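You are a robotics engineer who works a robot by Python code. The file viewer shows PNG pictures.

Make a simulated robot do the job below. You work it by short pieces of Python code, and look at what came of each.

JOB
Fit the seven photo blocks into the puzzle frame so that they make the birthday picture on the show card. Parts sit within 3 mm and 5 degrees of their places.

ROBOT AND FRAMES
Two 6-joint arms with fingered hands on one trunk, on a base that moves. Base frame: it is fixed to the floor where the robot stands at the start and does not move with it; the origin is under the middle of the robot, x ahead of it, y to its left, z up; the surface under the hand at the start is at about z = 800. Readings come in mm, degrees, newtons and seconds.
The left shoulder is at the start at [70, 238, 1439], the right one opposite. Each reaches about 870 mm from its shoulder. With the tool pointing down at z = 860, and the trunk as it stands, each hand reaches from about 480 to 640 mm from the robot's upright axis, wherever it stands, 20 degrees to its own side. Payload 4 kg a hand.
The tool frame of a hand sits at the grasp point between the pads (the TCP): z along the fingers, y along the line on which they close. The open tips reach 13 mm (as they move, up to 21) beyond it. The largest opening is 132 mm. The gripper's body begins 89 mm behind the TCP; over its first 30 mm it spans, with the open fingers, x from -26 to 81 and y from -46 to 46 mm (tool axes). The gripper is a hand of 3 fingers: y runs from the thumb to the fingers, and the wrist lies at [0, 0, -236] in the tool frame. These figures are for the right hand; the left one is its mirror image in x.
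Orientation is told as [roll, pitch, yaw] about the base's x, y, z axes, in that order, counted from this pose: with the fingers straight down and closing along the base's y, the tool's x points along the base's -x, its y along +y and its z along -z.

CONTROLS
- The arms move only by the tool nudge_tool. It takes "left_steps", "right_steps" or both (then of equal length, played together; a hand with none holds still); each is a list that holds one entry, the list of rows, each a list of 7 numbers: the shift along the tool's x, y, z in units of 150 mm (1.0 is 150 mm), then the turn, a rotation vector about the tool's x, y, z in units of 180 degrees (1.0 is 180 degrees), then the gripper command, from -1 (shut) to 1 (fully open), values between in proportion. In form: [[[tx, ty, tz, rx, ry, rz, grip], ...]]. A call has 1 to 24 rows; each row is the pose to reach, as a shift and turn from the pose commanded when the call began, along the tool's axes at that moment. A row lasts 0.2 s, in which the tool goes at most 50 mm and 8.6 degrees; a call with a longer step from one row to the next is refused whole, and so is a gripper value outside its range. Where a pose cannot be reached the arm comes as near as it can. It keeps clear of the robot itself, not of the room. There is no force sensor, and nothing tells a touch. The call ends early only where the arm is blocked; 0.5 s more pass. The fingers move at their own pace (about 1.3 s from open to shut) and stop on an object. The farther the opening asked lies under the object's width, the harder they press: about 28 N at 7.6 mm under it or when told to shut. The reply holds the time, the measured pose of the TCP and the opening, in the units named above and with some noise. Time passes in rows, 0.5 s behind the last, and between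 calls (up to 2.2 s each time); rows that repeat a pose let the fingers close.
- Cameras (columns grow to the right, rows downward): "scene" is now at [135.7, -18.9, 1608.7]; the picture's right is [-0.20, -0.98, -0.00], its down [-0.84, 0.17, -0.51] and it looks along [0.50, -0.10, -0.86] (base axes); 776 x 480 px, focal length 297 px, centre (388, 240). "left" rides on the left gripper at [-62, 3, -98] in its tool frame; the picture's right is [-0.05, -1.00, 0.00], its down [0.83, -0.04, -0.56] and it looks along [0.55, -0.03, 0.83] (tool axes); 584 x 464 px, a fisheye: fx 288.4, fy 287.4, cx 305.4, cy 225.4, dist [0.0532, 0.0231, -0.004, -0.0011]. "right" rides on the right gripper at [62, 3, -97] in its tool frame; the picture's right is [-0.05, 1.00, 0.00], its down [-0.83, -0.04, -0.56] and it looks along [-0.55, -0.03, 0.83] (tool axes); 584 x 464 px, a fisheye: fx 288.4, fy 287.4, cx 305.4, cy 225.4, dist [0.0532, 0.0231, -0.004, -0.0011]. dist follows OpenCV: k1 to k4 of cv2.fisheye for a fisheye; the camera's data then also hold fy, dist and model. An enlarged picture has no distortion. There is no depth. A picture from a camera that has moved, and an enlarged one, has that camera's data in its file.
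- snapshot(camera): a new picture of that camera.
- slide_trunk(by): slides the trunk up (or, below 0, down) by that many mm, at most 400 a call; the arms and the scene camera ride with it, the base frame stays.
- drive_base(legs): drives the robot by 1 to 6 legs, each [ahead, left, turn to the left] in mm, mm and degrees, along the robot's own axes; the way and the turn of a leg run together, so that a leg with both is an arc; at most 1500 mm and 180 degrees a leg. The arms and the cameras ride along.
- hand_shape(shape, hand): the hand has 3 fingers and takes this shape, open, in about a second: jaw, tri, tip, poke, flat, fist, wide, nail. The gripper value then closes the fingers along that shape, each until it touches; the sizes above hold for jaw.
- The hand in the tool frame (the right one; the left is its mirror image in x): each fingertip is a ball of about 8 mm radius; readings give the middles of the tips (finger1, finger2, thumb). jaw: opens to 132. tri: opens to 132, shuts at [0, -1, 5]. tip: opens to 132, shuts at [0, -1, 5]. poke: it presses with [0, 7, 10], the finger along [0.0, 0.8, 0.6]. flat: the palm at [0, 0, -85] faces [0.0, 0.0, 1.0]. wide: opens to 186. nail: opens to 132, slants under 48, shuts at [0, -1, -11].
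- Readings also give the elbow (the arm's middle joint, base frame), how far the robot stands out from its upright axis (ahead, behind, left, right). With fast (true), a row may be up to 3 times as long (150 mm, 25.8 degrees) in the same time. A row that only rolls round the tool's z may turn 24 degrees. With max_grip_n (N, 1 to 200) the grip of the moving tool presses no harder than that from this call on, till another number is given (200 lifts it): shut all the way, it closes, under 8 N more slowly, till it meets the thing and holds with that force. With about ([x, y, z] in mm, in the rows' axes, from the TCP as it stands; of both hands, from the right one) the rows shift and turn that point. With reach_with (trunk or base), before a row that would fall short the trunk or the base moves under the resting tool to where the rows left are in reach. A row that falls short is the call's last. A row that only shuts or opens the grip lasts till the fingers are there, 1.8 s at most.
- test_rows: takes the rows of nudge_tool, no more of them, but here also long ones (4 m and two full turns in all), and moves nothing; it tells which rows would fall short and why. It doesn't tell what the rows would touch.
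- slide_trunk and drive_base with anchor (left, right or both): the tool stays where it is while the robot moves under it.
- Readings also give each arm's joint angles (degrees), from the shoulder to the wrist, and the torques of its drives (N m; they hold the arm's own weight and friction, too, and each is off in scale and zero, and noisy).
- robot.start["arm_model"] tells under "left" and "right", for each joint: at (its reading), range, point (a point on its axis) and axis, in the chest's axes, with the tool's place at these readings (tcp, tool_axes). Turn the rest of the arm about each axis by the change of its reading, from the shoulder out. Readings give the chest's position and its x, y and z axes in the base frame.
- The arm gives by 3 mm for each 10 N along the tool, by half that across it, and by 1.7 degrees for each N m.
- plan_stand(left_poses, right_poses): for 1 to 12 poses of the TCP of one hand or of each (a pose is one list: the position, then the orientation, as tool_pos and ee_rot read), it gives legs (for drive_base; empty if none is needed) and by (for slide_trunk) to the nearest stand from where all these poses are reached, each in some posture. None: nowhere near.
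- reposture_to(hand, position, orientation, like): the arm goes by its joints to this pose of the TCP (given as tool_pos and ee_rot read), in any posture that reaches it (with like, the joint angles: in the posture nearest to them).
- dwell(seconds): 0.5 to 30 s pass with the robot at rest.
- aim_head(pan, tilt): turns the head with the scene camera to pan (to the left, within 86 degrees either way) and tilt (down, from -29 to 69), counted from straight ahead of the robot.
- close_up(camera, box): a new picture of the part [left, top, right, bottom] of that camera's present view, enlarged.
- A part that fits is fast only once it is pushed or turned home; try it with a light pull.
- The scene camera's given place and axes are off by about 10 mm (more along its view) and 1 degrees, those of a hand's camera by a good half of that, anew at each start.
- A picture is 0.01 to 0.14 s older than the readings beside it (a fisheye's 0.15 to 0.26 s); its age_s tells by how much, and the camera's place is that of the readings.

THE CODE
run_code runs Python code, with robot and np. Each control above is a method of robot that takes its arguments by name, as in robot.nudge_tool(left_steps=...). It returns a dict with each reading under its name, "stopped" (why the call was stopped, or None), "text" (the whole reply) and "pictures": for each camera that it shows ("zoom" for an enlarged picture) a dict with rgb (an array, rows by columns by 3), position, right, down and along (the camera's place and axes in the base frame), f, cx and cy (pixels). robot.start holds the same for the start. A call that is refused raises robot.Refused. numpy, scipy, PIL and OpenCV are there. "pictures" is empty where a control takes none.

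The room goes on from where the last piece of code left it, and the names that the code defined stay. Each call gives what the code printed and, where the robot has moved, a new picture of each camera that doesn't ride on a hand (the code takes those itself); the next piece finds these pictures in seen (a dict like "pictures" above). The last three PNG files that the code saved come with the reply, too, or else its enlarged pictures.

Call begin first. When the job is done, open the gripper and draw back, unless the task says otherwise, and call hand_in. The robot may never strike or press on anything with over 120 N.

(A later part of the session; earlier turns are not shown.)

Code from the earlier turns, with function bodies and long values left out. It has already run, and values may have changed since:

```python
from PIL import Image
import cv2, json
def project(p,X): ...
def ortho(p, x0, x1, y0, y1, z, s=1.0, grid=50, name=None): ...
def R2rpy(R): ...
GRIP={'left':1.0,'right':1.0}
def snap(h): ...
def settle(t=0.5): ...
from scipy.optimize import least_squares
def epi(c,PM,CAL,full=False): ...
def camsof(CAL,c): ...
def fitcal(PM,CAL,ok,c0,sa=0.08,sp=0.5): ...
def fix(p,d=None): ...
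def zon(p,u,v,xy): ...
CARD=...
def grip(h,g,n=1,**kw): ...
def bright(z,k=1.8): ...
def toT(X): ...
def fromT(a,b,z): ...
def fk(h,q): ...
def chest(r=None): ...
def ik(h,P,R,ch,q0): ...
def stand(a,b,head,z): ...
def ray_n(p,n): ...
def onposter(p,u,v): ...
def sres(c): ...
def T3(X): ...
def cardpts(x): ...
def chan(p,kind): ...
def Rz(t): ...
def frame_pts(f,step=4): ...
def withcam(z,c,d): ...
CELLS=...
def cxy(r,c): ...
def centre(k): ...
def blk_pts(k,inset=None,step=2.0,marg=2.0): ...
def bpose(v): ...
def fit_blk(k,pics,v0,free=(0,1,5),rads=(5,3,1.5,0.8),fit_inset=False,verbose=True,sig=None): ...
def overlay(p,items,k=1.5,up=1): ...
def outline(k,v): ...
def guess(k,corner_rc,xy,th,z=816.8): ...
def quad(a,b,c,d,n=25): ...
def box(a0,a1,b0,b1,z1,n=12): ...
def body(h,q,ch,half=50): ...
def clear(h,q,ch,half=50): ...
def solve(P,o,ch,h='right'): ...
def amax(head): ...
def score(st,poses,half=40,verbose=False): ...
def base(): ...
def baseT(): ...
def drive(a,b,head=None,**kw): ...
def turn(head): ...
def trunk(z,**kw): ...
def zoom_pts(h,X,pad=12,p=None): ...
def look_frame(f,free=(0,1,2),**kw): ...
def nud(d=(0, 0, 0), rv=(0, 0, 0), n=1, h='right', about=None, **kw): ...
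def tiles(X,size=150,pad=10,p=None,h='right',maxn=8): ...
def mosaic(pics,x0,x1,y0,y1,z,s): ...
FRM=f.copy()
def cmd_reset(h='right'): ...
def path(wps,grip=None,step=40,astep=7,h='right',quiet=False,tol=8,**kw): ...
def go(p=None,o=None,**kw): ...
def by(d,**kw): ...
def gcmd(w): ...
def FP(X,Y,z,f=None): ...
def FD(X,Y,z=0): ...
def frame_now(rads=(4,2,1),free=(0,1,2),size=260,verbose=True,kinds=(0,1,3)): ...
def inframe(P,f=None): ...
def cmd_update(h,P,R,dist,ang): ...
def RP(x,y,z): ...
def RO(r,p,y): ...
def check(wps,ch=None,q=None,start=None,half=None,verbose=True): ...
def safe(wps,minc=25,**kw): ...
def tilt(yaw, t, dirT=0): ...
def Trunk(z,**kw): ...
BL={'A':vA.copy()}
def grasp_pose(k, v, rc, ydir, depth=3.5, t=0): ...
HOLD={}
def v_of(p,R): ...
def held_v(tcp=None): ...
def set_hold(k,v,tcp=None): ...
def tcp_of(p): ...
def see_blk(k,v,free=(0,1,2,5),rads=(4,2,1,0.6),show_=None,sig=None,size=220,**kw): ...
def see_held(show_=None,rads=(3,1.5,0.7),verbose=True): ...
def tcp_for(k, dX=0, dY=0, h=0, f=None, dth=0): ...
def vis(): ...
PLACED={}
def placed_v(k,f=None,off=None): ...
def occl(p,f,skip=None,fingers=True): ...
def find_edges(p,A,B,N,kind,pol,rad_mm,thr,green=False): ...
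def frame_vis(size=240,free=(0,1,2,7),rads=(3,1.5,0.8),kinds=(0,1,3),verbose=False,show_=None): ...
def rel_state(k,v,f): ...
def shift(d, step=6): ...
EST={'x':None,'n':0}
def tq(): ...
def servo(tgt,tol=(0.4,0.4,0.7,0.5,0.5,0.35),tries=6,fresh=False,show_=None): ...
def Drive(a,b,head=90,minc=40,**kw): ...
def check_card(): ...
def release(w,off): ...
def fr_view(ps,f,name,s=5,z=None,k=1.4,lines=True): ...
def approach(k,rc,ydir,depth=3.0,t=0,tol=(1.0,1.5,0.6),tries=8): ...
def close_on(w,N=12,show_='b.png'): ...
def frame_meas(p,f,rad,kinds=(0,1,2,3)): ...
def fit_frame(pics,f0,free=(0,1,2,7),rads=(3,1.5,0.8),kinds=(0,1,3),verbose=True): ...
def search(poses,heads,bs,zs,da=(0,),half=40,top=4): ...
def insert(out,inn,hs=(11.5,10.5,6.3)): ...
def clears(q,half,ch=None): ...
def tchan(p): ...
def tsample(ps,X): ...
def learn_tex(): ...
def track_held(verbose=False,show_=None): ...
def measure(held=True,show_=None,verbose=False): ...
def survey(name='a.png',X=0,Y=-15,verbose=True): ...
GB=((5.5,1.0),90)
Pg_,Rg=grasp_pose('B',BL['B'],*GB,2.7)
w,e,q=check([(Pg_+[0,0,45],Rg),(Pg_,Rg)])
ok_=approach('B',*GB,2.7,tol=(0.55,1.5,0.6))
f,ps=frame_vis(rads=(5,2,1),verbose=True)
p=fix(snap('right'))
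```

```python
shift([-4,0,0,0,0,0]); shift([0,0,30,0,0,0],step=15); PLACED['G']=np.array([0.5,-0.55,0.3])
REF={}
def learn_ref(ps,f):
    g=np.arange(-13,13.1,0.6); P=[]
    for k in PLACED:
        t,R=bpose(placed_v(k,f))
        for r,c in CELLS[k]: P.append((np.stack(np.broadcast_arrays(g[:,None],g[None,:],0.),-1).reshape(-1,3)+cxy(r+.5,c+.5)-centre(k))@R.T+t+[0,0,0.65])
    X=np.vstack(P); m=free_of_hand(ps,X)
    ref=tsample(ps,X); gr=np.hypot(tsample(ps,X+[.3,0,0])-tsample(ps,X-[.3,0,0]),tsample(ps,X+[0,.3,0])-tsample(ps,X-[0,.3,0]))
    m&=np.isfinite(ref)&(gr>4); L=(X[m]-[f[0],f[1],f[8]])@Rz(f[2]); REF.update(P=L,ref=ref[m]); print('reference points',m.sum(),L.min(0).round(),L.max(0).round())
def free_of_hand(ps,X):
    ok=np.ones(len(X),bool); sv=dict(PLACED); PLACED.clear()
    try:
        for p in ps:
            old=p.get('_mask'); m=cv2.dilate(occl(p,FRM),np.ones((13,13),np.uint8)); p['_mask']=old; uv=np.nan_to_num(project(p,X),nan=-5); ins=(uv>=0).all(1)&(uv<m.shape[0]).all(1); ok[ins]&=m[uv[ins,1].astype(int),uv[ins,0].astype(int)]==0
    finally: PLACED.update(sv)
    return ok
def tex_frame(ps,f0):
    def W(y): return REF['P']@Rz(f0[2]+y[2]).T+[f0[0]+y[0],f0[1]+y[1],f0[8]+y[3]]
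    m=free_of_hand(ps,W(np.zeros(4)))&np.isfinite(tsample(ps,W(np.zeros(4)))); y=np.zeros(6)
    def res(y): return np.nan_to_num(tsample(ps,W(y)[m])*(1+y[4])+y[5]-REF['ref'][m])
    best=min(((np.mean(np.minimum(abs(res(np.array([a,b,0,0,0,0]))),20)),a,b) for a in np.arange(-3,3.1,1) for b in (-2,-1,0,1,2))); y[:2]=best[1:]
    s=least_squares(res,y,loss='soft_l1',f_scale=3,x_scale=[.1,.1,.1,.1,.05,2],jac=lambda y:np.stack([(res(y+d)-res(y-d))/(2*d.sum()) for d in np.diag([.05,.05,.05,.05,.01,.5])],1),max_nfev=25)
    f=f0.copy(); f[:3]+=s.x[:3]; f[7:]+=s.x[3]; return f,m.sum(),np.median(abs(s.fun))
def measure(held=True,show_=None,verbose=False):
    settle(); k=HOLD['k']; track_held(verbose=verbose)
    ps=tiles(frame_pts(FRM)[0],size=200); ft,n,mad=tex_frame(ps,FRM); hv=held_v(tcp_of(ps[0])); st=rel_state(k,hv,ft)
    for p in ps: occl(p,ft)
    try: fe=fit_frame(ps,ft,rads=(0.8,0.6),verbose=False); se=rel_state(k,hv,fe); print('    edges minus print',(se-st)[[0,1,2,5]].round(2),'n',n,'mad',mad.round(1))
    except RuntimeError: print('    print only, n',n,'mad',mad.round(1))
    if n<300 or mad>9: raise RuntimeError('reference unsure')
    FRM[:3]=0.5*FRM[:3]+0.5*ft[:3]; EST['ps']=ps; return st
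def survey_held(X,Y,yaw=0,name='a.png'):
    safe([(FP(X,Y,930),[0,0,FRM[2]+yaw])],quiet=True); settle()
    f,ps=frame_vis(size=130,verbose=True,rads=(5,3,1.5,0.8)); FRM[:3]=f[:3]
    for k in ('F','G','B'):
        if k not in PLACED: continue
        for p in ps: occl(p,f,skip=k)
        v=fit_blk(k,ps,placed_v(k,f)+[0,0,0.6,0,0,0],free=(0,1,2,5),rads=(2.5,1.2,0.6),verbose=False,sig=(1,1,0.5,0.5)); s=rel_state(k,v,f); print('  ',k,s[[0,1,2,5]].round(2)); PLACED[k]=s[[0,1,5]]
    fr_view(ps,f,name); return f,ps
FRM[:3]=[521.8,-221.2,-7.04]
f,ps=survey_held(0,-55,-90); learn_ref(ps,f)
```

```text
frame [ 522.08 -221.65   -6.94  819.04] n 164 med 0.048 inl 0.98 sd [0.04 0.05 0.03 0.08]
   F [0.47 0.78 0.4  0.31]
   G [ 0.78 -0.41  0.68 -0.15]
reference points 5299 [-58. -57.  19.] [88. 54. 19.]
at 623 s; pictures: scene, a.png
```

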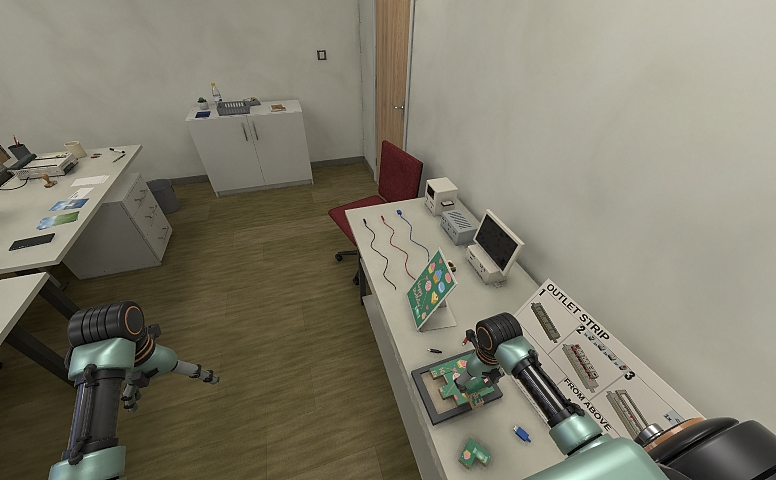

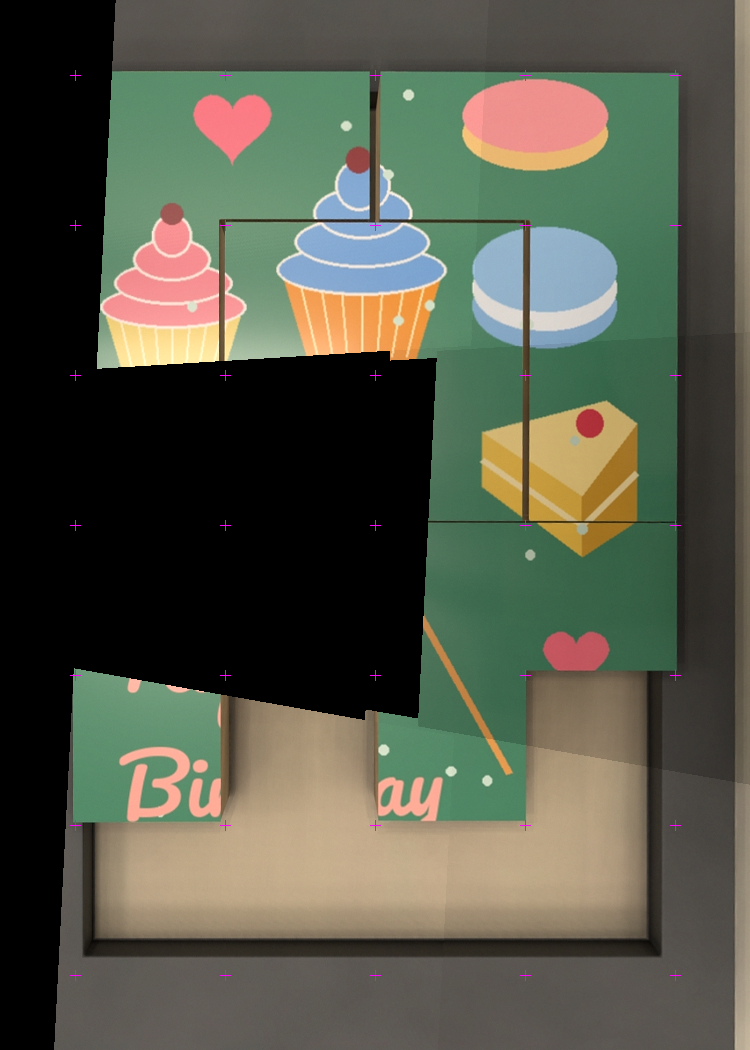

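```python
def allpts(f=None):
    f=FRM if f is None else f
    return np.vstack([frame_pts(f)[0],[FP(X,Y,f[8]+18.6,f) for X in np.arange(-88,89,8) for Y in np.arange(-58,59,8)]])
def frame_vis(size=240,free=(0,1,2,7),rads=(3,1.5,0.8),kinds=(0,1,3),verbose=False,show_=None):
    ps=tiles(allpts(),size=size,maxn=12)
    for p in ps: occl(p,FRM)
    return fit_frame(ps,FRM,free=free,rads=rads,kinds=kinds,verbose=verbose),ps
f,ps=survey_held(0,-35,-90); learn_ref(ps,f)
safe([(FP(-40,10,915),[0,0,FRM[2]]),tcp_for('B',-7,0.1,h=35)])
servo([-5,0.1,22],tol=(1.0,0.5,1.2,0.6,0.6,0.35),fresh=True,tries=5)
```

```text
frame [ 521.32 -219.54   -7.04  819.55] n 146 med 0.063 inl 0.99 sd [0.04 0.06 0.04 0.07]
   F [0.45 0.7  0.38 0.26]
   G [ 0.73 -0.45  0.44 -0.1 ]
reference points 8058 [-58. -53.  19.] [88. 57. 19.]
right t 627.4 [444.4, -182.0, 869.5] [0.3, -0.7, -7.0] w 54.3 q [9.4, 6.1, 0.0, 74.0, 5.4, -82.9, -3.7]
    edges minus print [-0.35  0.06  0.   -0.  ] n 5677 mad 5.2
  start [-6.04  1.99 35.14  0.15 -0.12  0.01]
    edges minus print [-0.18  0.06 -0.1  -0.06] n 6466 mad 4.9
  at [-6.05  0.96 21.41  0.28 -0.05  0.1 ] tq [ 8.54  1.08  6.33  0.05 -0.1 ]
    in hand [-0.13  0.02  0.09] [ 0.09 -1.27  0.08] mad 0.5
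    edges minus print [-0.42 -0.01 -0.03  0.02] n 6299 mad 4.8
  at [-4.94 -0.21 21.91 -0.53 -1.35  0.02] tq [ 9.38  1.81  6.04  0.01 -0.12]
    in hand [-0.13  0.01  0.08] [ 0.08 -1.27  0.08] mad 0.4
    edges minus print [ 0.06  0.22 -0.13 -0.13] n 6592 mad 4.8
  at [-5.3  -0.46 22.29 -0.23 -0.44  0.08] tq [ 8.88  1.6   6.26 -0.02 -0.12]
    in hand [-0.14  0.01  0.08] [ 0.08 -1.28  0.07] mad 0.4
    edges minus print [ 0.03 -0.11 -0.08 -0.01] n 6555 mad 4.8
  at [-5.35 -0.42 22.28 -0.23 -0.44  0.07] tq [ 8.92  1.5   6.12  0.02 -0.18]
    in hand [-0.16 -0.01  0.13] [ 0.08 -1.28  0.08] mad 0.4
    edges minus print [-0.52 -0.14 -0.07  0.09] n 6541 mad 4.8
  at [-5.33 -0.33 21.22 -0.18 -0.23 -0.51] tq [ 8.58  1.93  6.25 -0.01 -0.11]
at 633 s; pictures: scene, a.png
```

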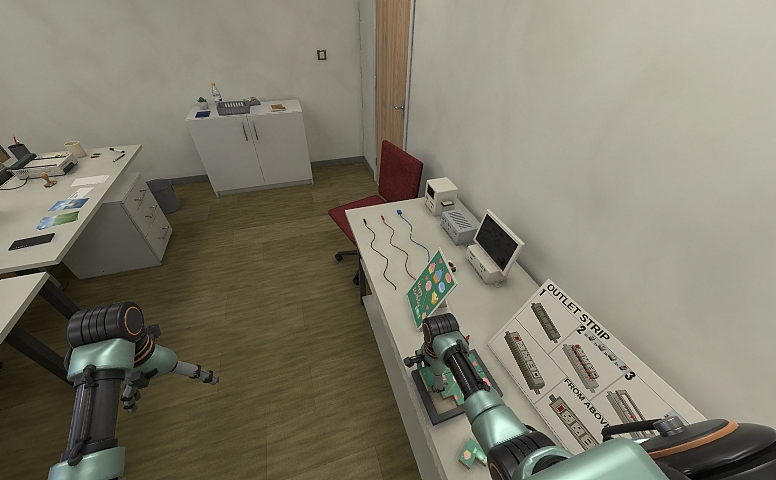

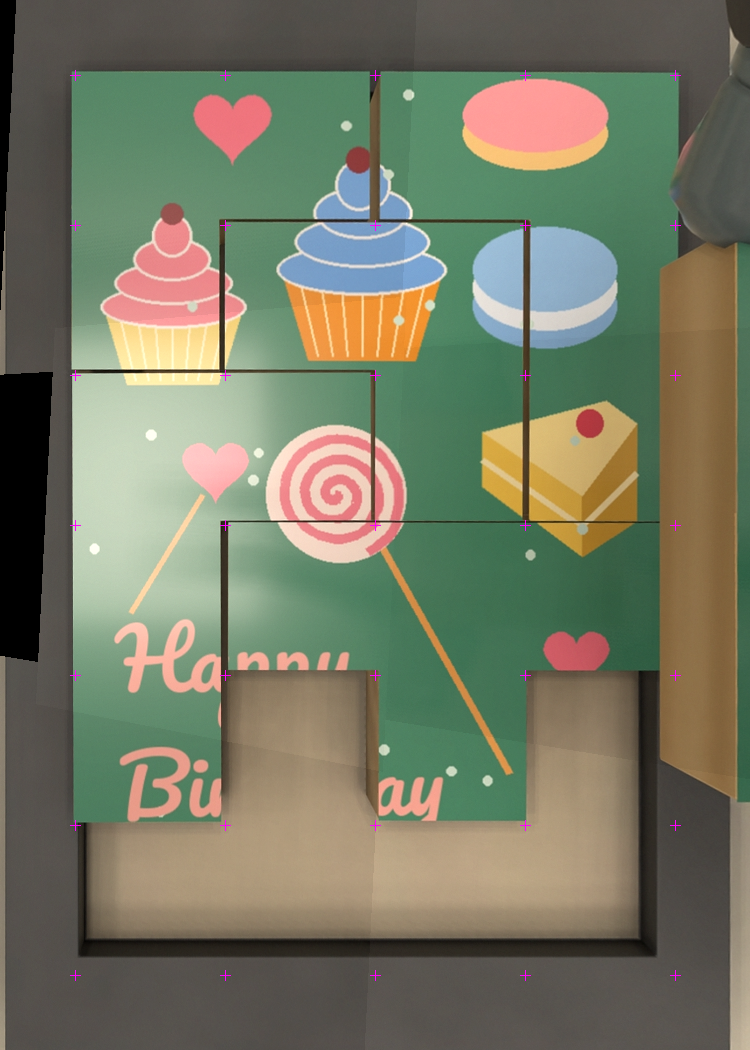

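```python
HOLD['p0']=HOLD['p'].copy(); HOLD['R0']=HOLD['R'].copy()
shift([0,0,4,0,0,0]); EST['x'][2]+=4
servo([-35,0.1,24],tol=(1.5,1.0,1.5,0.8,0.8,0.6),tries=1)
servo([-34,0.1,12.5],tol=(1.0,0.6,1.2,0.6,0.6,0.4),tries=3)
ok_=servo([-31,0.1,12.5],tol=(0.9,0.35,1.2,0.6,0.6,0.35),tries=6); print(ok_)
if ok_:
    servo([-27,0.1,12.5],tol=(1,1,1.5,1,1,1),tries=1)
p=fix(snap('right')); Image.fromarray(overlay(p,[],up=2)).save('a.png')
```

```text
edges minus print [-0.24 -0.01 -0.28  0.03] n 7912 mad 5.2
  at [-34.87   1.01  24.6    0.17  -0.15  -0.  ] tq [ 9.4   1.16  5.98  0.08 -0.1 ]
    edges minus print [-0.32 -0.   -0.12  0.  ] n 7859 mad 4.9
  at [-34.29   0.35  13.13   0.23  -0.24   0.01] tq [ 8.84  0.56  6.47  0.05 -0.12]
    edges minus print [-0.35 -0.05 -0.01 -0.06] n 7857 mad 4.8
  at [-31.48  -0.3   11.61  -0.15  -0.1    0.08] tq [ 8.97  0.6   6.34  0.03 -0.14]
    edges minus print [-0.42 -0.05 -0.06  0.02] n 7859 mad 4.8
  at [-30.77  -0.46  12.41  -0.29  -0.08   0.01] tq [ 9.12  1.24  5.69  0.05 -0.05]
    edges minus print [-0.37 -0.04 -0.09  0.02] n 7843 mad 4.7
  at [-31.66   0.05  11.11  -0.14   0.37   0.02] tq [ 9.23  1.3   6.14  0.03 -0.11]
    edges minus print [-0.5   0.05 -0.03  0.02] n 7847 mad 4.8
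  at [-30.88  -0.26  11.78  -0.29   0.35  -0.03] tq [ 9.38  0.68  5.74  0.03 -0.1 ]
    edges minus print [-0.31 -0.01 -0.27  0.01] n 7849 mad 4.9
  at [-31.33   0.85  11.91   0.24   0.28   0.01] tq [ 9.13  0.49  6.19  0.03 -0.1 ]
    edges minus print [-0.37 -0.04 -0.15  0.03] n 7875 mad 4.8
  at [-30.56   0.53  12.86  -0.02  -0.28  -0.01] tq [ 9.18  0.55  5.89 -0.02 -0.09]
False
at 643 s; pictures: scene, a.png
```

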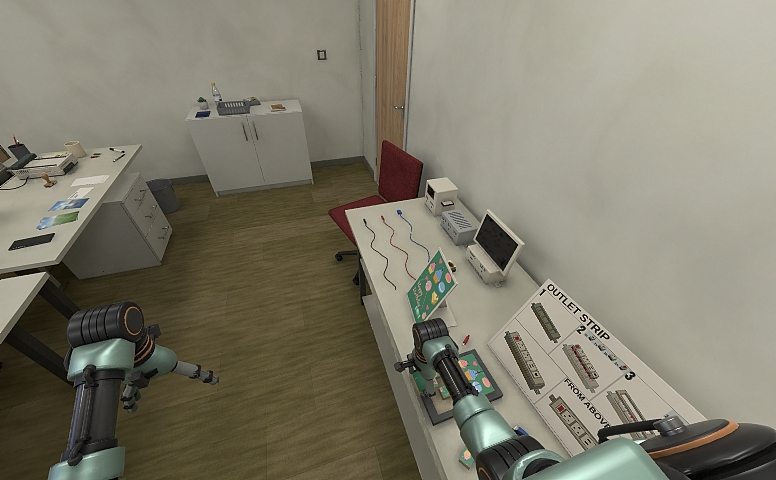

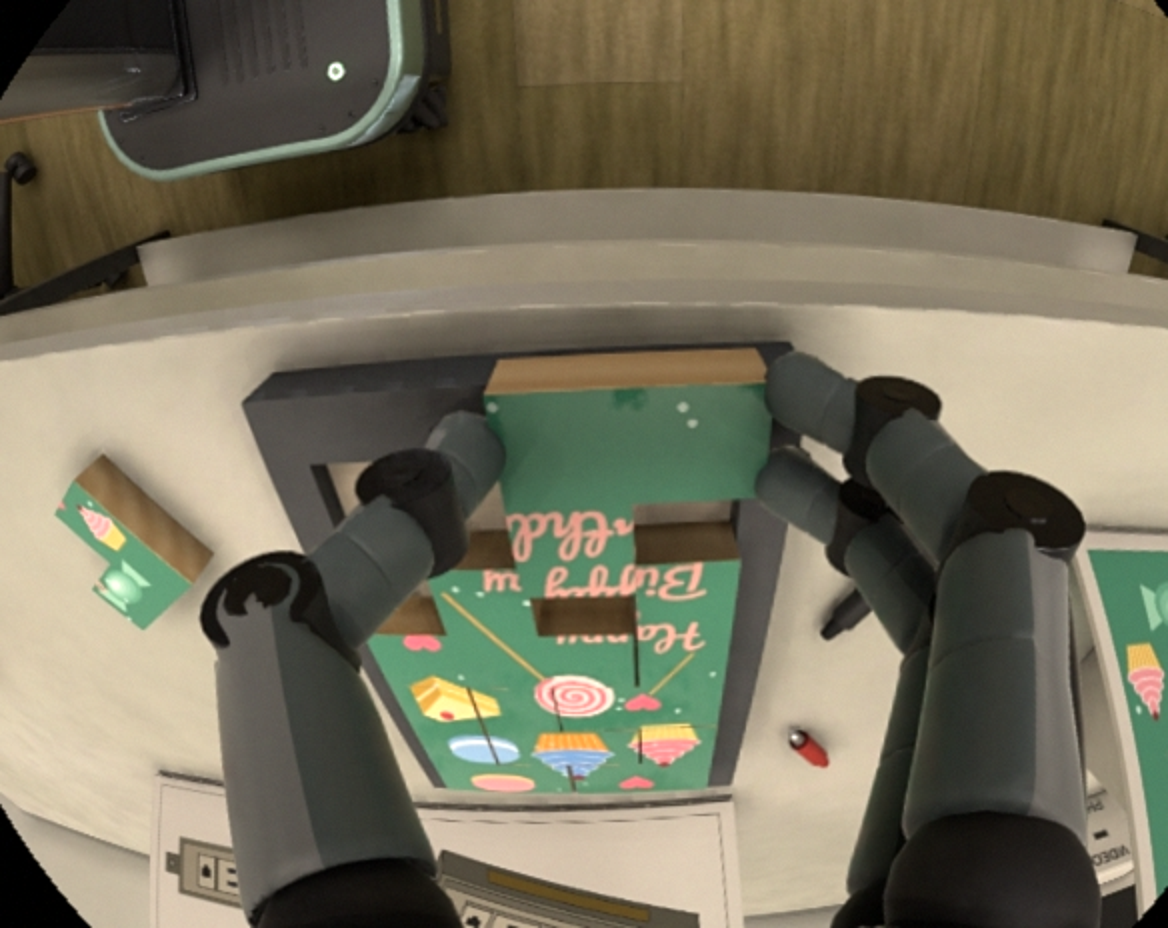

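```python
servo([-27.3,0.1,12.5],tol=(1,1,1.5,1,1,1),tries=1); m=EST['m']
if m[0]>-28.4:
    for x in (-20,-10,-2.5):
        servo([x,0.1,12],tol=(1.5,1.5,1.5,1,1,1),tries=1)
        if abs(EST['m'][0]-x)>2.2: print('lagging'); break
p=fix(snap('right')); Image.fromarray(overlay(p,[],up=2)).save('a.png')
```

```text
edges minus print [-0.29  0.02 -0.22  0.03] n 7878 mad 4.8
  at [-27.72  -0.54  12.87  -0.06  -0.25  -0.  ] tq [ 9.21  0.73  5.99  0.05 -0.08]
    edges minus print [-0.46  0.02  0.01  0.02] n 7801 mad 4.7
  at [-19.95  -0.51  11.78  -0.04  -0.33  -0.01] tq [ 9.13  0.92  5.89  0.02 -0.11]
    edges minus print [-0.24  0.02 -0.2   0.02] n 7454 mad 4.7
  at [-10.04   0.24  11.91   0.12   0.21   0.01] tq [ 8.94  1.53  5.96  0.   -0.17]
    edges minus print [-0.37 -0.   -0.08 -0.01] n 6806 mad 4.6
  at [-3.09  0.29 11.37  0.16  0.15  0.02] tq [ 9.24  1.5   6.    0.02 -0.11]
at 648 s; pictures: scene, a.png
```

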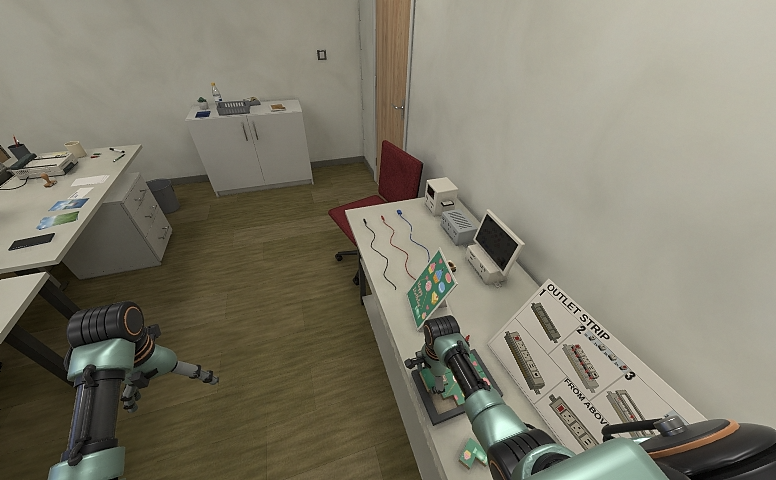

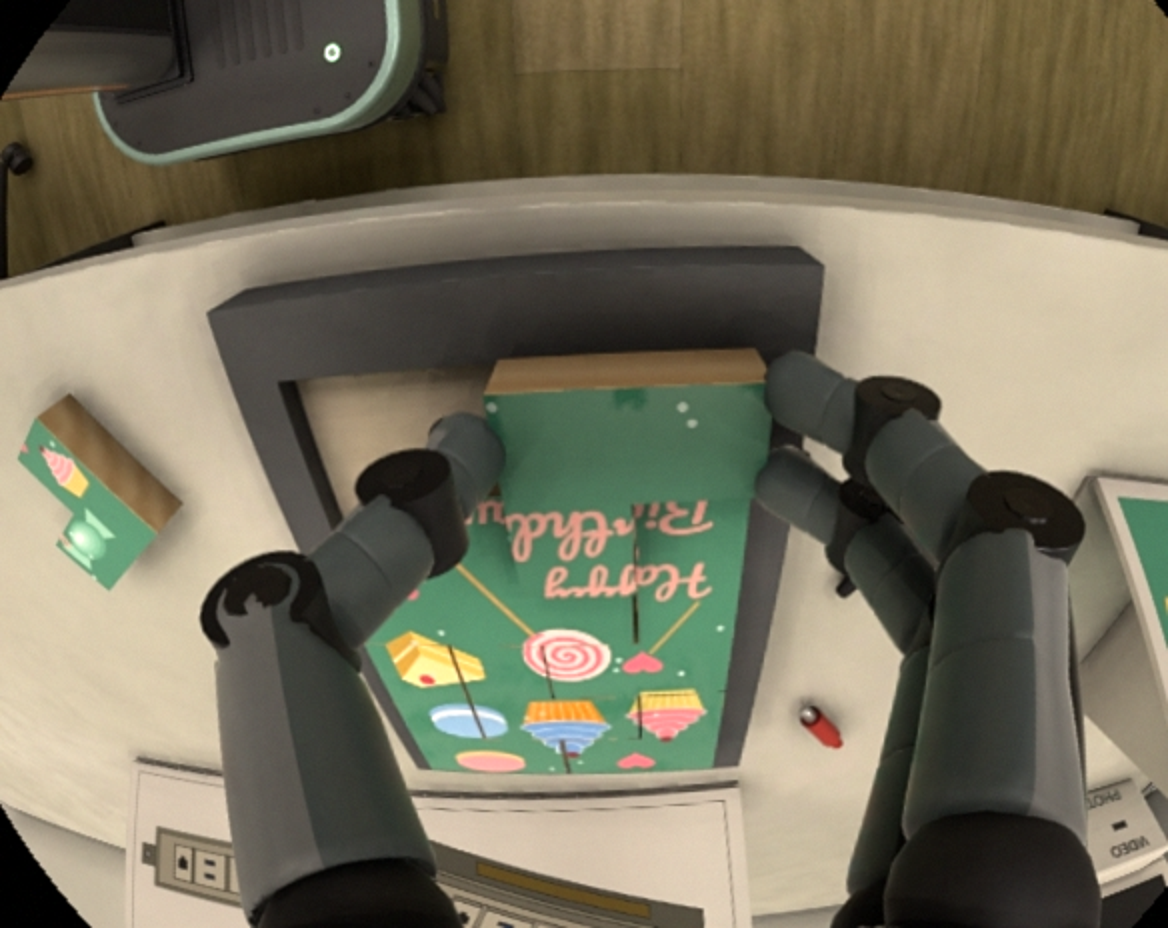

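```python
servo([0.5,0.1,10.8],tol=(0.7,0.7,1.3,0.7,0.7,0.5),tries=3)
servo([0.5,0.1,6.3],tol=(1,1,1,1,1,1),tries=1); m=EST['m']
if m[2]<7.6 and abs(m[3:5]).max()<1.2:
    servo([0.2,0.65,4.8],tol=(0.8,0.45,0.9,0.9,0.9,0.5),tries=3)
    release(69,EST['m'][[0,1,5]]); by([0,0,30],step=10)
    f,ps=survey()
```

```text
edges minus print [-0.25 -0.02 -0.11 -0.04] n 6701 mad 4.5
  at [ 0.22  0.   10.02  0.03 -0.28  0.05] tq [ 8.79  2.15  5.82  0.04 -0.11]
    edges minus print [-0.18  0.05 -0.3   0.01] n 6542 mad 4.5
  at [ 0.62  0.82  6.16 -0.05 -0.24  0.02] tq [ 9.08  2.25  5.99  0.01 -0.09]
    edges minus print [-0.2  -0.01 -0.17 -0.02] n 6729 mad 4.4
  at [0.27 0.75 4.9  0.12 0.24 0.03] tq [ 9.35  2.32  6.15  0.04 -0.12]
open 69.4
right t 653.9 [450.5, -181.2, 868.4] [0.2, 1.0, -7.0] w 69.6 q [9.3, 7.8, 0.0, 73.5, 8.9, -82.6, -4.4]
frame [ 523.36 -220.53   -6.92  818.33] n 223 med 0.05 inl 0.84 sd [0.04 0.03 0.03 0.06]
   D [0.35 0.16 0.6  0.3 ]
   C [0.7  0.81 0.61 0.03]
   E [ 0.47 -0.63  0.6  -0.28]
   G [ 0.68 -0.41  0.69 -0.1 ]
   F [0.45 0.61 0.6  0.16]
   B [-0.66  0.73  0.83  0.11]
at 659 s; pictures: scene, a.png
```

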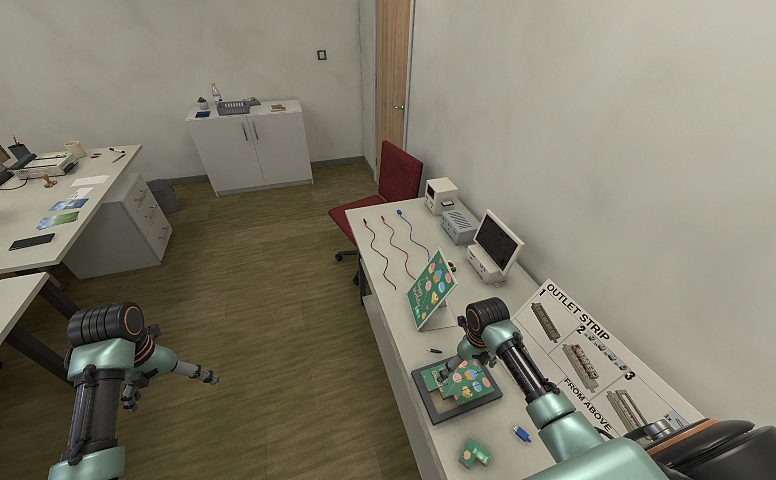

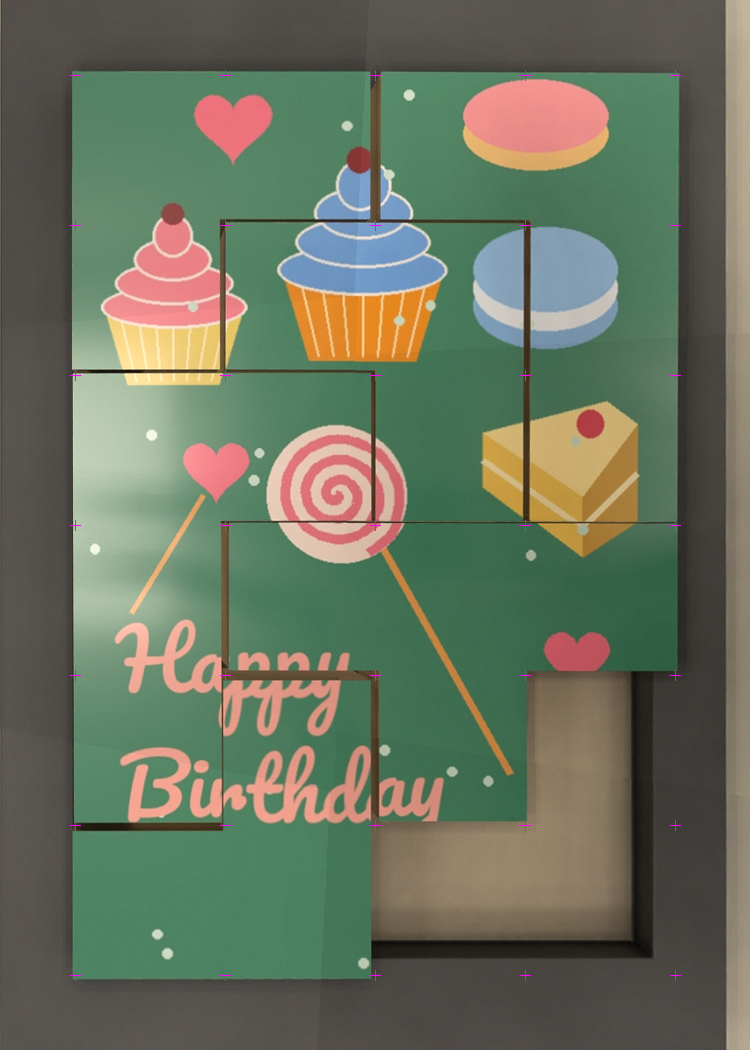

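```python
learn_ref(ps,f)
GA=((5.0,3.38),180); grip('right',gcmd(74))
Pg_,Rg=grasp_pose('A',BL['A'],*GA,2.3); print(T3(Pg_),R2rpy(Rg))
Drive(-240,-760)
w,e,q=check([(Pg_+[0,0,100],Rg),(Pg_,Rg)])
safe([(Pg_+[0,0,100],Rg),(Pg_+[0,0,45],Rg)]); settle(); BL['A']=see_blk('A',BL['A'],rads=(6,3,1.5,0.7),show_='a.png')
ok_=approach('A',*GA,2.3,tol=(1.0,1.2,0.5))
if ok_:
    close_on(60,N=12); by([0,0,35],step=10); settle(); see_held('b.png'); learn_tex(); track_held(True)
```

```text
reference points 9498 [-89. -53.  19.] [89. 57. 19.]
[  85.9 -373.5  821. ] [  0.           0.         -64.37988425]
base [-238.8 -764.8   90.2] tcp [ 127.2 -345.2  935. ] chest z 1481.0
  to [  85.9 -373.5  921. ] q [ -5  17   0  97  17 -92  58] err 0 clear ('poster', 190) arm low 1105
  to [  85.9 -373.5  821. ] q [ -1  12   0  75  13 -75  53] err 0 clear ('poster', 171) arm low 1005
right t 664.2 [448.8, -383.4, 865.1] [-0.2, 0.0, -64.3] w 73.3 q [-3.7, 14.1, 0.0, 86.5, 14.2, -82.8, 55.0]
fit A [ 455.66 -384.33  817.72    0.      0.   -154.4     0.27] n 108 of 112 med 0.017 inl 0.99
  err in tool axes [-1.7  -0.68  0.  ] [-0.01  0.03  0.03]
  err in tool axes [-0.49 -0.34  0.22] [-0.04 -0.02  0.04]
width 54.4 [[12.2, 35.1, 4.4], [-11.9, 34.8, 4.9], [-0.3, -36.1, 4.2]]
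fit A [ 456.38 -384.13  818.57   -0.01   -0.18 -154.28    0.27] n 88 of 112 med 0.022 inl 1.0
  in hand: moved [-0.03 -0.08 -0.28] [ 0.17  0.01 -0.04] p [-6.92  4.58  4.34]
right t 672.1 [450.0, -380.6, 857.9] [-0.1, 0.1, -64.3] w 54.4 q [-3.2, 13.7, 0.0, 84.6, 13.9, -81.3, 54.6]
fit A [ 456.8  -384.03  852.99   -0.26   -0.15 -154.29    0.27] n 88 of 112 med 0.02 inl 0.99
  in hand: moved [-0.08 -0.02  0.15] [-0.02  0.14 -0.01] p [-7.    4.57  4.48]
fit A [ 456.81 -384.04  852.98   -0.26   -0.15 -154.29    0.27] n 89 of 112 med 0.02 inl 0.99
  in hand: moved [-0.01  0.    0.01] [-0. -0.  0.] p [-7.    4.57  4.49]
texture points 1661 [-17.6 -23.2   0. ] [29.2 33.2  0. ]
    in hand [-0.   -0.    0.01] [-0.01 -0.01 -0.  ] mad 0.2
at 673 s; pictures: scene, a.png, b.png
```

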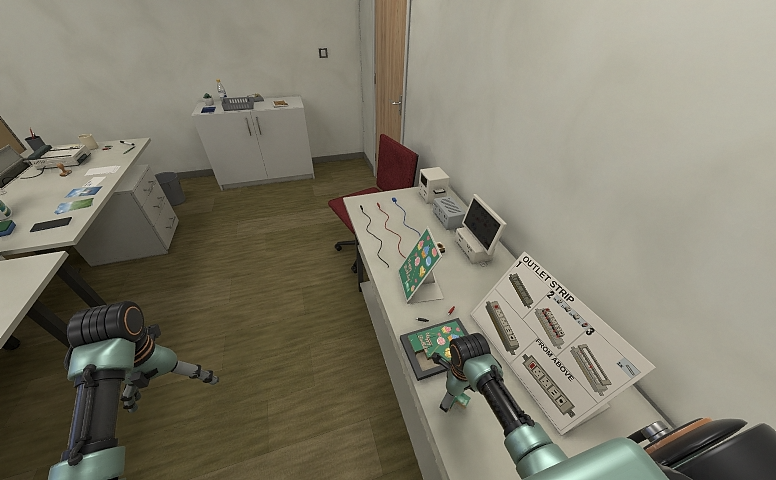

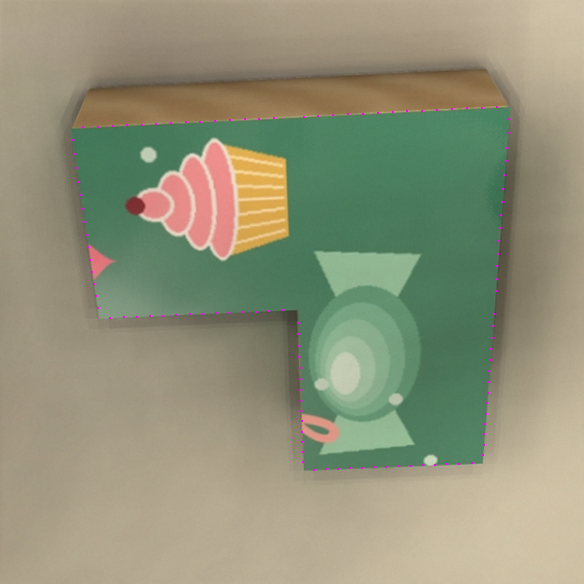

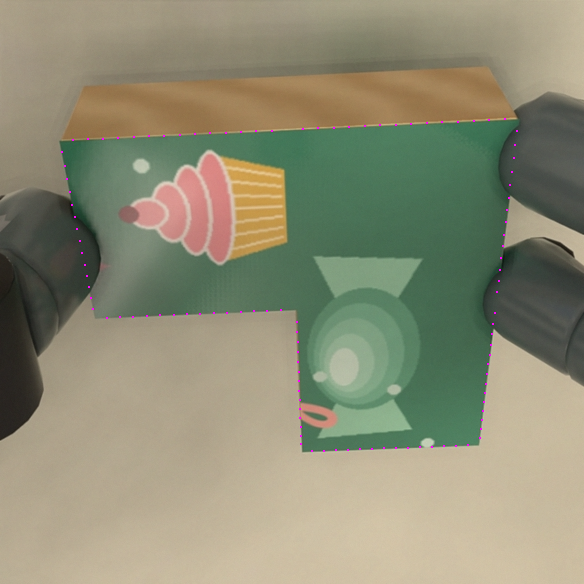

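```python
safe([(fromT(85,-340,900),[0,0,10]),(fromT(80,-270,900),[0,0,83])]); Drive(-240,-720); settle(); see_held(); learn_tex()
f,ps=frame_vis(rads=(5,2,1),verbose=True); FRM[:3]=f[:3]
safe([tcp_for('A',-4,-4,h=38)]); check([tcp_for('A',0,0,h=12)])
servo([-4,-4,26],tol=(1.2,1.2,1.5,0.6,0.6,0.5),fresh=True,tries=3)
servo([-3.5,-3.5,14.5],tol=(1.2,1.2,1.0,0.6,0.6,0.5),tries=3)
p=fix(snap('right')); Image.fromarray(overlay(p,[],up=2)).save('a.png')
```

```text
right t 677.5 [458.5, -278.3, 899.8] [-0.3, -0.2, 83.0] w 54.4 q [14.7, 10.7, 0.0, 71.6, 10.1, -86.3, -94.9]
base [-240.  -720.    89.9] tcp [  80.5 -222.7  898. ] chest z 1482.4
fit A [ 463.23 -228.1   895.2     0.     -0.47   -7.1     0.27] n 76 of 112 med 0.016 inl 0.99
  in hand: moved [ 0.03 -0.02 -0.04] [0.05 0.07 0.03] p [-6.98  4.54  4.46]
fit A [ 463.23 -228.1   895.19    0.01   -0.46   -7.09    0.27] n 76 of 112 med 0.015 inl 0.99
  in hand: moved [-0.   -0.    0.01] [-0.01 -0.   -0.01] p [-6.98  4.54  4.47]
texture points 1702 [-17.6 -22.8   0. ] [29.2 33.2  0. ]
frame [ 522.58 -219.95   -6.95  818.18] n 89 med 0.067 inl 0.97 sd [0.06 0.08 0.06 0.07]
right t 680.4 [452.5, -260.8, 871.4] [0.1, -0.2, 82.9] w 54.4 q [10.3, 9.7, 0.0, 72.7, 9.7, -82.8, -94.4]
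  to [  75.1 -245.9  845. ] q [ 14   9   0  62  10 -76 -96] err 0 clear ('card', 201) arm low 1029
    edges minus print [-0.08 -0.17 -0.01 -0.  ] n 4869 mad 5.8
  start [-3.53 -5.1  38.53  0.3  -0.03 -0.08]
    edges minus print [-0.14 -0.19  0.05  0.02] n 5032 mad 6.1
  at [-3.73 -3.27 26.66  0.18 -0.03 -0.11] tq [ 9.05  2.67  5.92  0.03 -0.17]
    edges minus print [-0.14 -0.13  0.02  0.01] n 5422 mad 5.1
  at [-3.71 -4.63 14.18 -0.38  0.07  0.16] tq [ 9.38  2.66  6.02  0.04 -0.18]
at 684 s; pictures: scene, a.png
```

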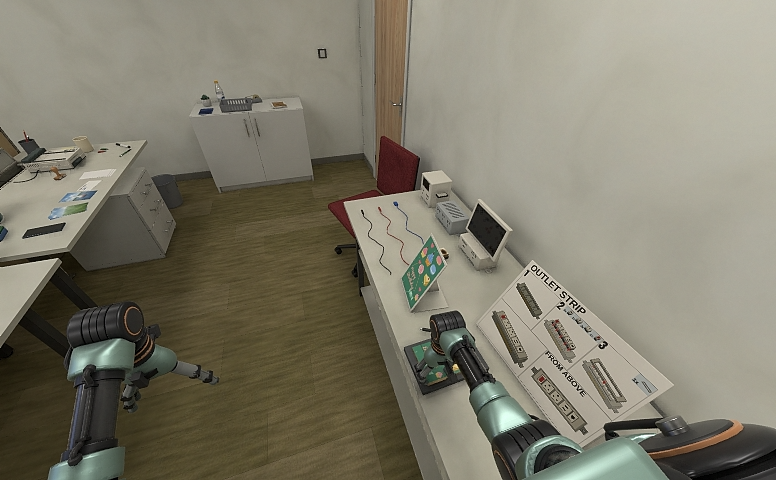

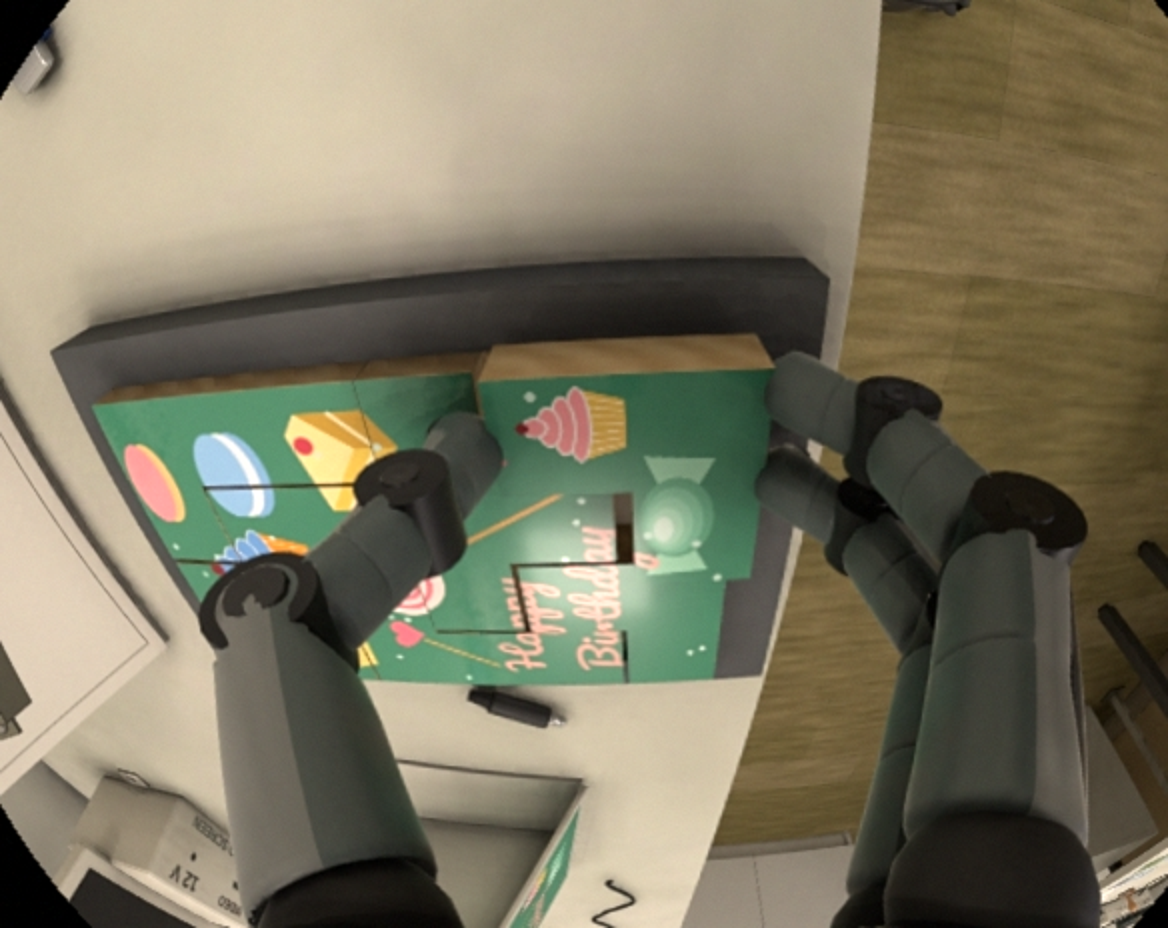

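```python
servo([-1.0,-1.0,14],tol=(1.2,1.2,1.2,0.7,0.7,0.5),tries=1)
servo([0.2,0.9,13.6],tol=(0.8,0.5,1.2,0.8,0.8,0.5),tries=3)
ok_=servo([0.6,0.55,12.8],tol=(0.45,0.45,0.9,0.6,0.6,0.3),tries=8); print(ok_)
p=fix(snap('right')); Image.fromarray(overlay(p,[],up=2)).save('a.png')
if ok_:
    release(68,EST['m'][[0,1,5]]); settle(); p=fix(snap('right')); Image.fromarray(overlay(p,[],up=2)).save('b.png')
```

```text
edges minus print [-0.19 -0.14  0.05  0.01] n 5274 mad 5.4
  at [-0.57 -1.25 14.13  0.04 -0.12  0.16] tq [ 9.59  1.94  5.81 -0.07 -0.1 ]
    edges minus print [-0.11  0.1   0.1  -0.11] n 5237 mad 5.6
  at [-0.14  0.84 14.05  0.05 -0.01  0.28] tq [ 9.33  2.83  6.1   0.04 -0.11]
    edges minus print [-0.19 -0.    0.06 -0.05] n 5261 mad 5.9
  at [ 0.49  0.68 12.73  0.1  -0.09  0.24] tq [ 9.39  3.01  5.85  0.01 -0.15]
True
open 67.5
at 689 s; pictures: scene, a.png, b.png
```

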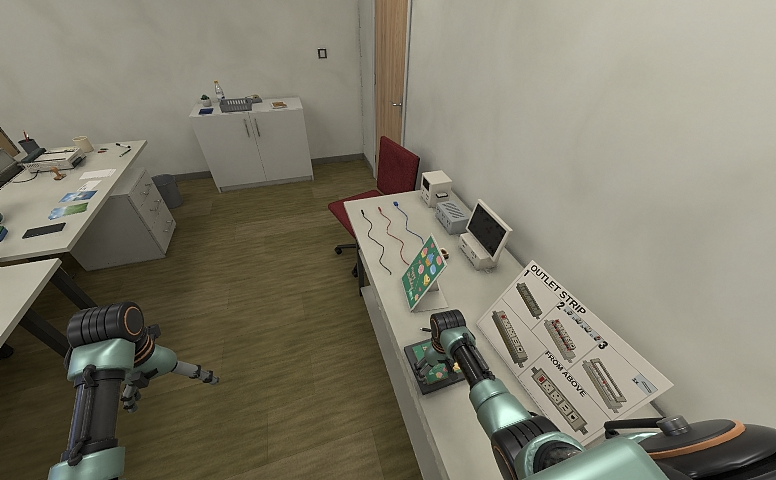

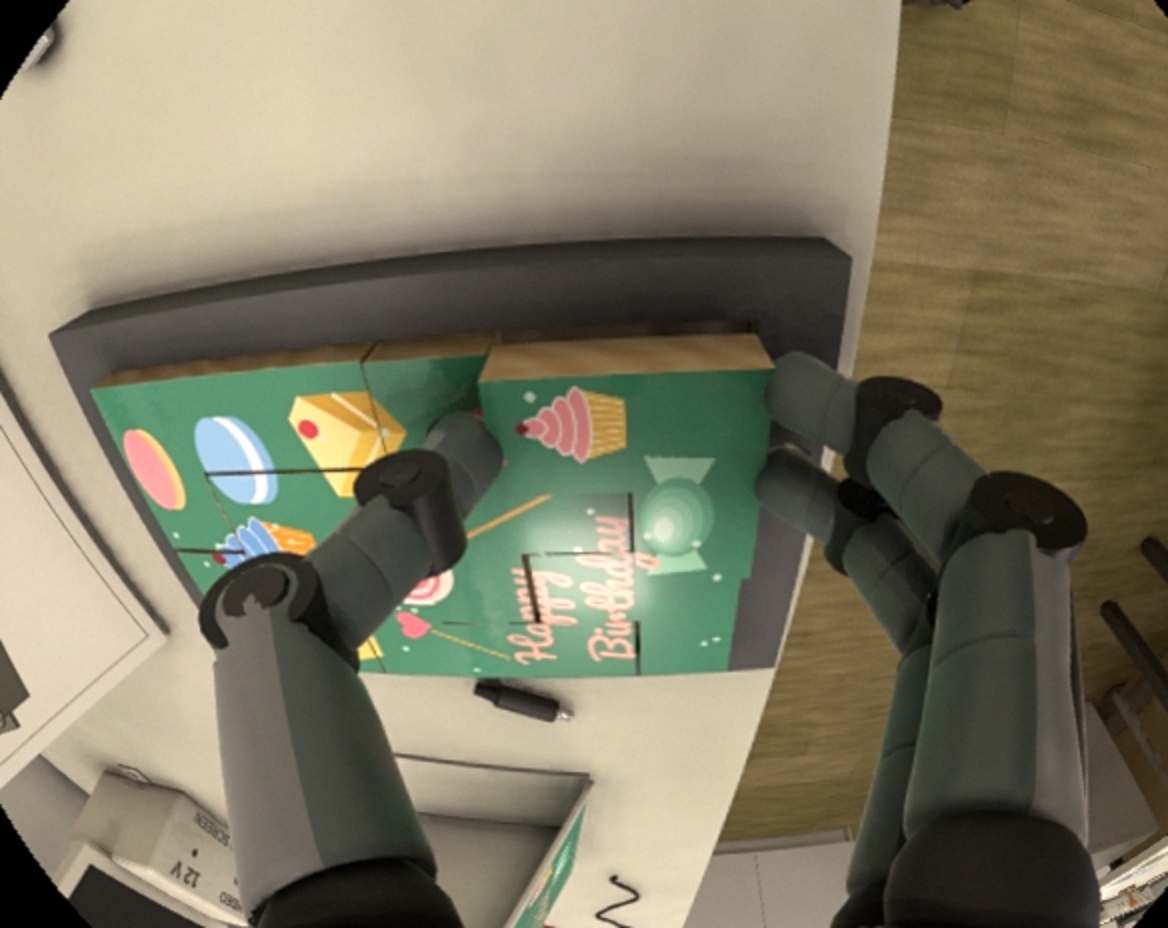

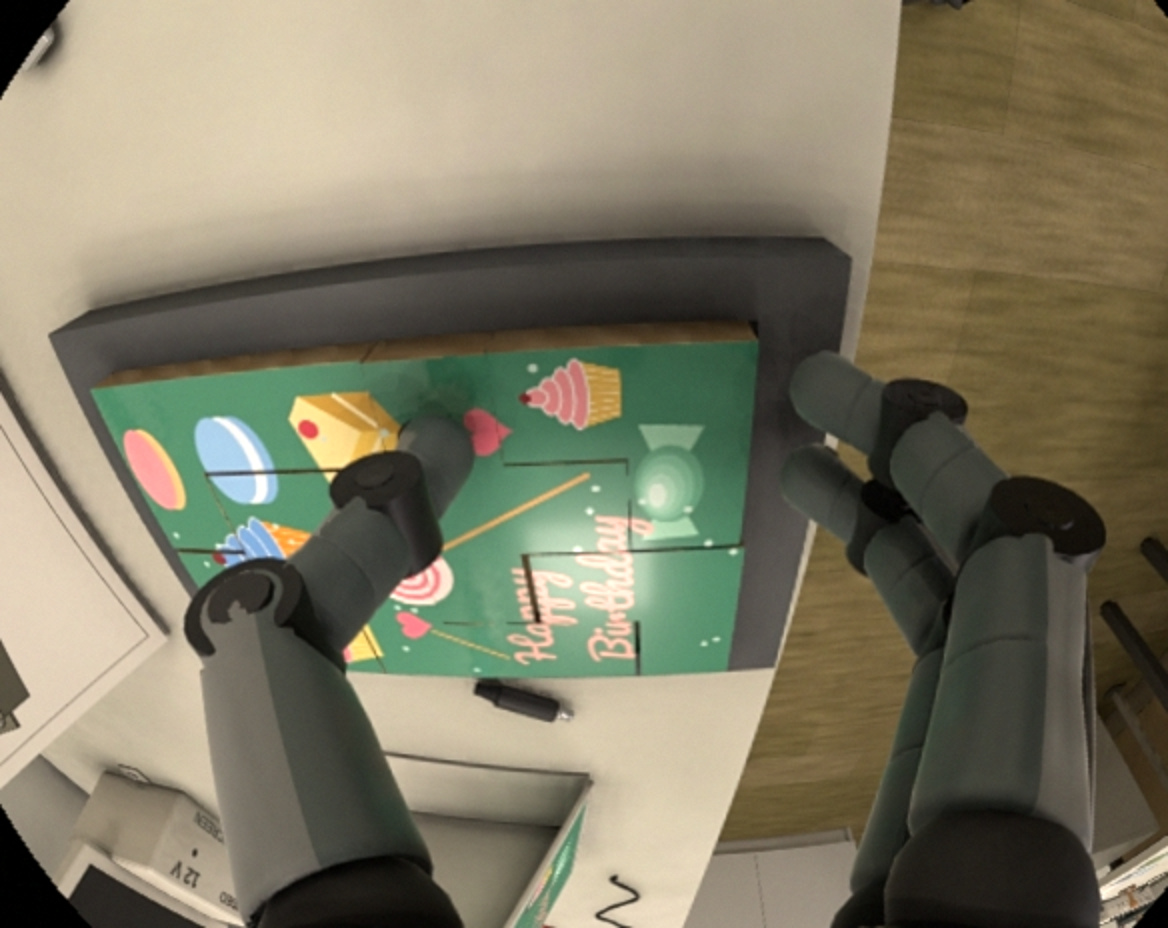

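```python
by([0,0,40],step=10); grip('right',1)
safe([(FP(0,-10,935),[0,0,FRM[2]+90])]); settle()
f2,ps2=frame_vis(size=130,verbose=True,rads=(5,3,1.5,0.8)); im2=fr_view(ps2,f2,None,z=f2[8]+18.65,lines=False)
Drive(-240,-660); safe([(FP(0,-10,935),[0,0,FRM[2]])],quiet=True)
f,ps=survey(name=None); im1=fr_view(ps,f,None,z=f[8]+18.65,lines=False)
# parallax between the two opposite views tells each cell's height
g1=cv2.GaussianBlur(im1[...,1].astype(np.float32)-im1[...,0],(0,0),1.5); g2=cv2.GaussianBlur(im2[...,1].astype(np.float32)-im2[...,0],(0,0),1.5)
cardbig=cv2.resize(CARD,(600,900),interpolation=cv2.INTER_CUBIC); gc=cv2.GaussianBlur(cardbig[...,1].astype(np.float32)-cardbig[...,0],(0,0),1.5); gc=np.pad(gc,75,mode='edge')
def match(a,b,m,R=18):
    best=None; ys,xs=np.where(m); va=a[ys,xs]-a[ys,xs].mean(); S=np.zeros((2*R+1,2*R+1))
    for dy in range(-R,R+1):
        for dx in range(-R,R+1):
            vb=b[ys+dy,xs+dx]; vb=vb-vb.mean(); S[dy+R,dx+R]=va@vb/np.sqrt((va@va)*(vb@vb))
    i,j=np.unravel_index(S.argmax(),S.shape); return (i-R)/5,(j-R)/5,round(S.max(),2)
for k in 'ABCDEFG':
    m=np.zeros(g1.shape,bool)
    for r,c in CELLS[k]: m[75+150*r+18:75+150*(r+1)-18:2,75+150*c+18:75+150*(c+1)-18:2]=True
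    print(k,'view1->view2 (down,right,corr)',match(g1,g2,m,10),' block->card',match(g1,gc,m))
Image.fromarray(np.hstack([im1,im2,np.pad(bright(cardbig,1.4),((75,75),(20,20),(0,0)))])).save('a.png')
```

```text
right t 690.1 [457.5, -255.0, 886.4] [0.0, -0.1, 83.1] w 67.5 q [11.1, 10.3, 0.0, 74.1, 10.2, -85.1, -94.7]
right t 692.4 [522.3, -234.4, 935.8] [0.1, -0.1, 83.1] w 132.3 q [17.3, 18.2, 0.0, 72.1, 17.5, -89.9, -97.4]
frame [ 522.01 -223.37   -7.08  819.32] n 115 med 0.049 inl 0.99 sd [0.04 0.07 0.03 0.08]
base [-241.  -662.5   90.2] tcp [ 134.7 -150.9  934. ] chest z 1482.4
frame [ 522.51 -221.89   -7.01  820.5 ] n 162 med 0.042 inl 1.0 sd [0.04 0.03 0.03 0.06]
   D [0.35 0.16 0.6  0.3 ]
   C [0.58 0.87 0.59 0.07]
   E [ 0.24 -0.49  0.98 -0.3 ]
   G [ 0.66  0.23  0.54 -0.17]
   F [0.45 0.65 0.6  0.18]
   B [-1.01  0.78  0.35  0.16]
   A [0.99 0.02 0.61 0.28]
A view1->view2 (down,right,corr) (np.float64(-0.2), np.float64(0.2), np.float64(1.0))  block->card (np.float64(1.6), np.float64(0.4), np.float64(1.0))
B view1->view2 (down,right,corr) (np.float64(-0.2), np.float64(0.2), np.float64(0.99))  block->card (np.float64(-0.6), np.float64(0.8), np.float64(0.99))
C view1->view2 (down,right,corr) (np.float64(-0.2), np.float64(0.0), np.float64(1.0))  block->card (np.float64(0.2), np.float64(1.0), np.float64(0.99))
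D view1->view2 (down,right,corr) (np.float64(-0.2), np.float64(0.0), np.float64(0.97))  block->card (np.float64(0.2), np.float64(0.4), np.float64(1.0))
E view1->view2 (down,right,corr) (np.float64(-0.2), np.float64(0.0), np.float64(1.0))  block->card (np.float64(0.2), np.float64(-0.4), np.float64(1.0))
F view1->view2 (down,right,corr) (np.float64(-0.2), np.float64(0.0), np.float64(0.97))  block->card (np.float64(0.4), np.float64(0.4), np.float64(0.97))
G view1->view2 (down,right,corr) (np.float64(-0.2), np.float64(0.2), np.float64(0.97))  block->card (np.float64(1.0), np.float64(0.6), np.float64(0.99))
at 701 s; pictures: scene
```

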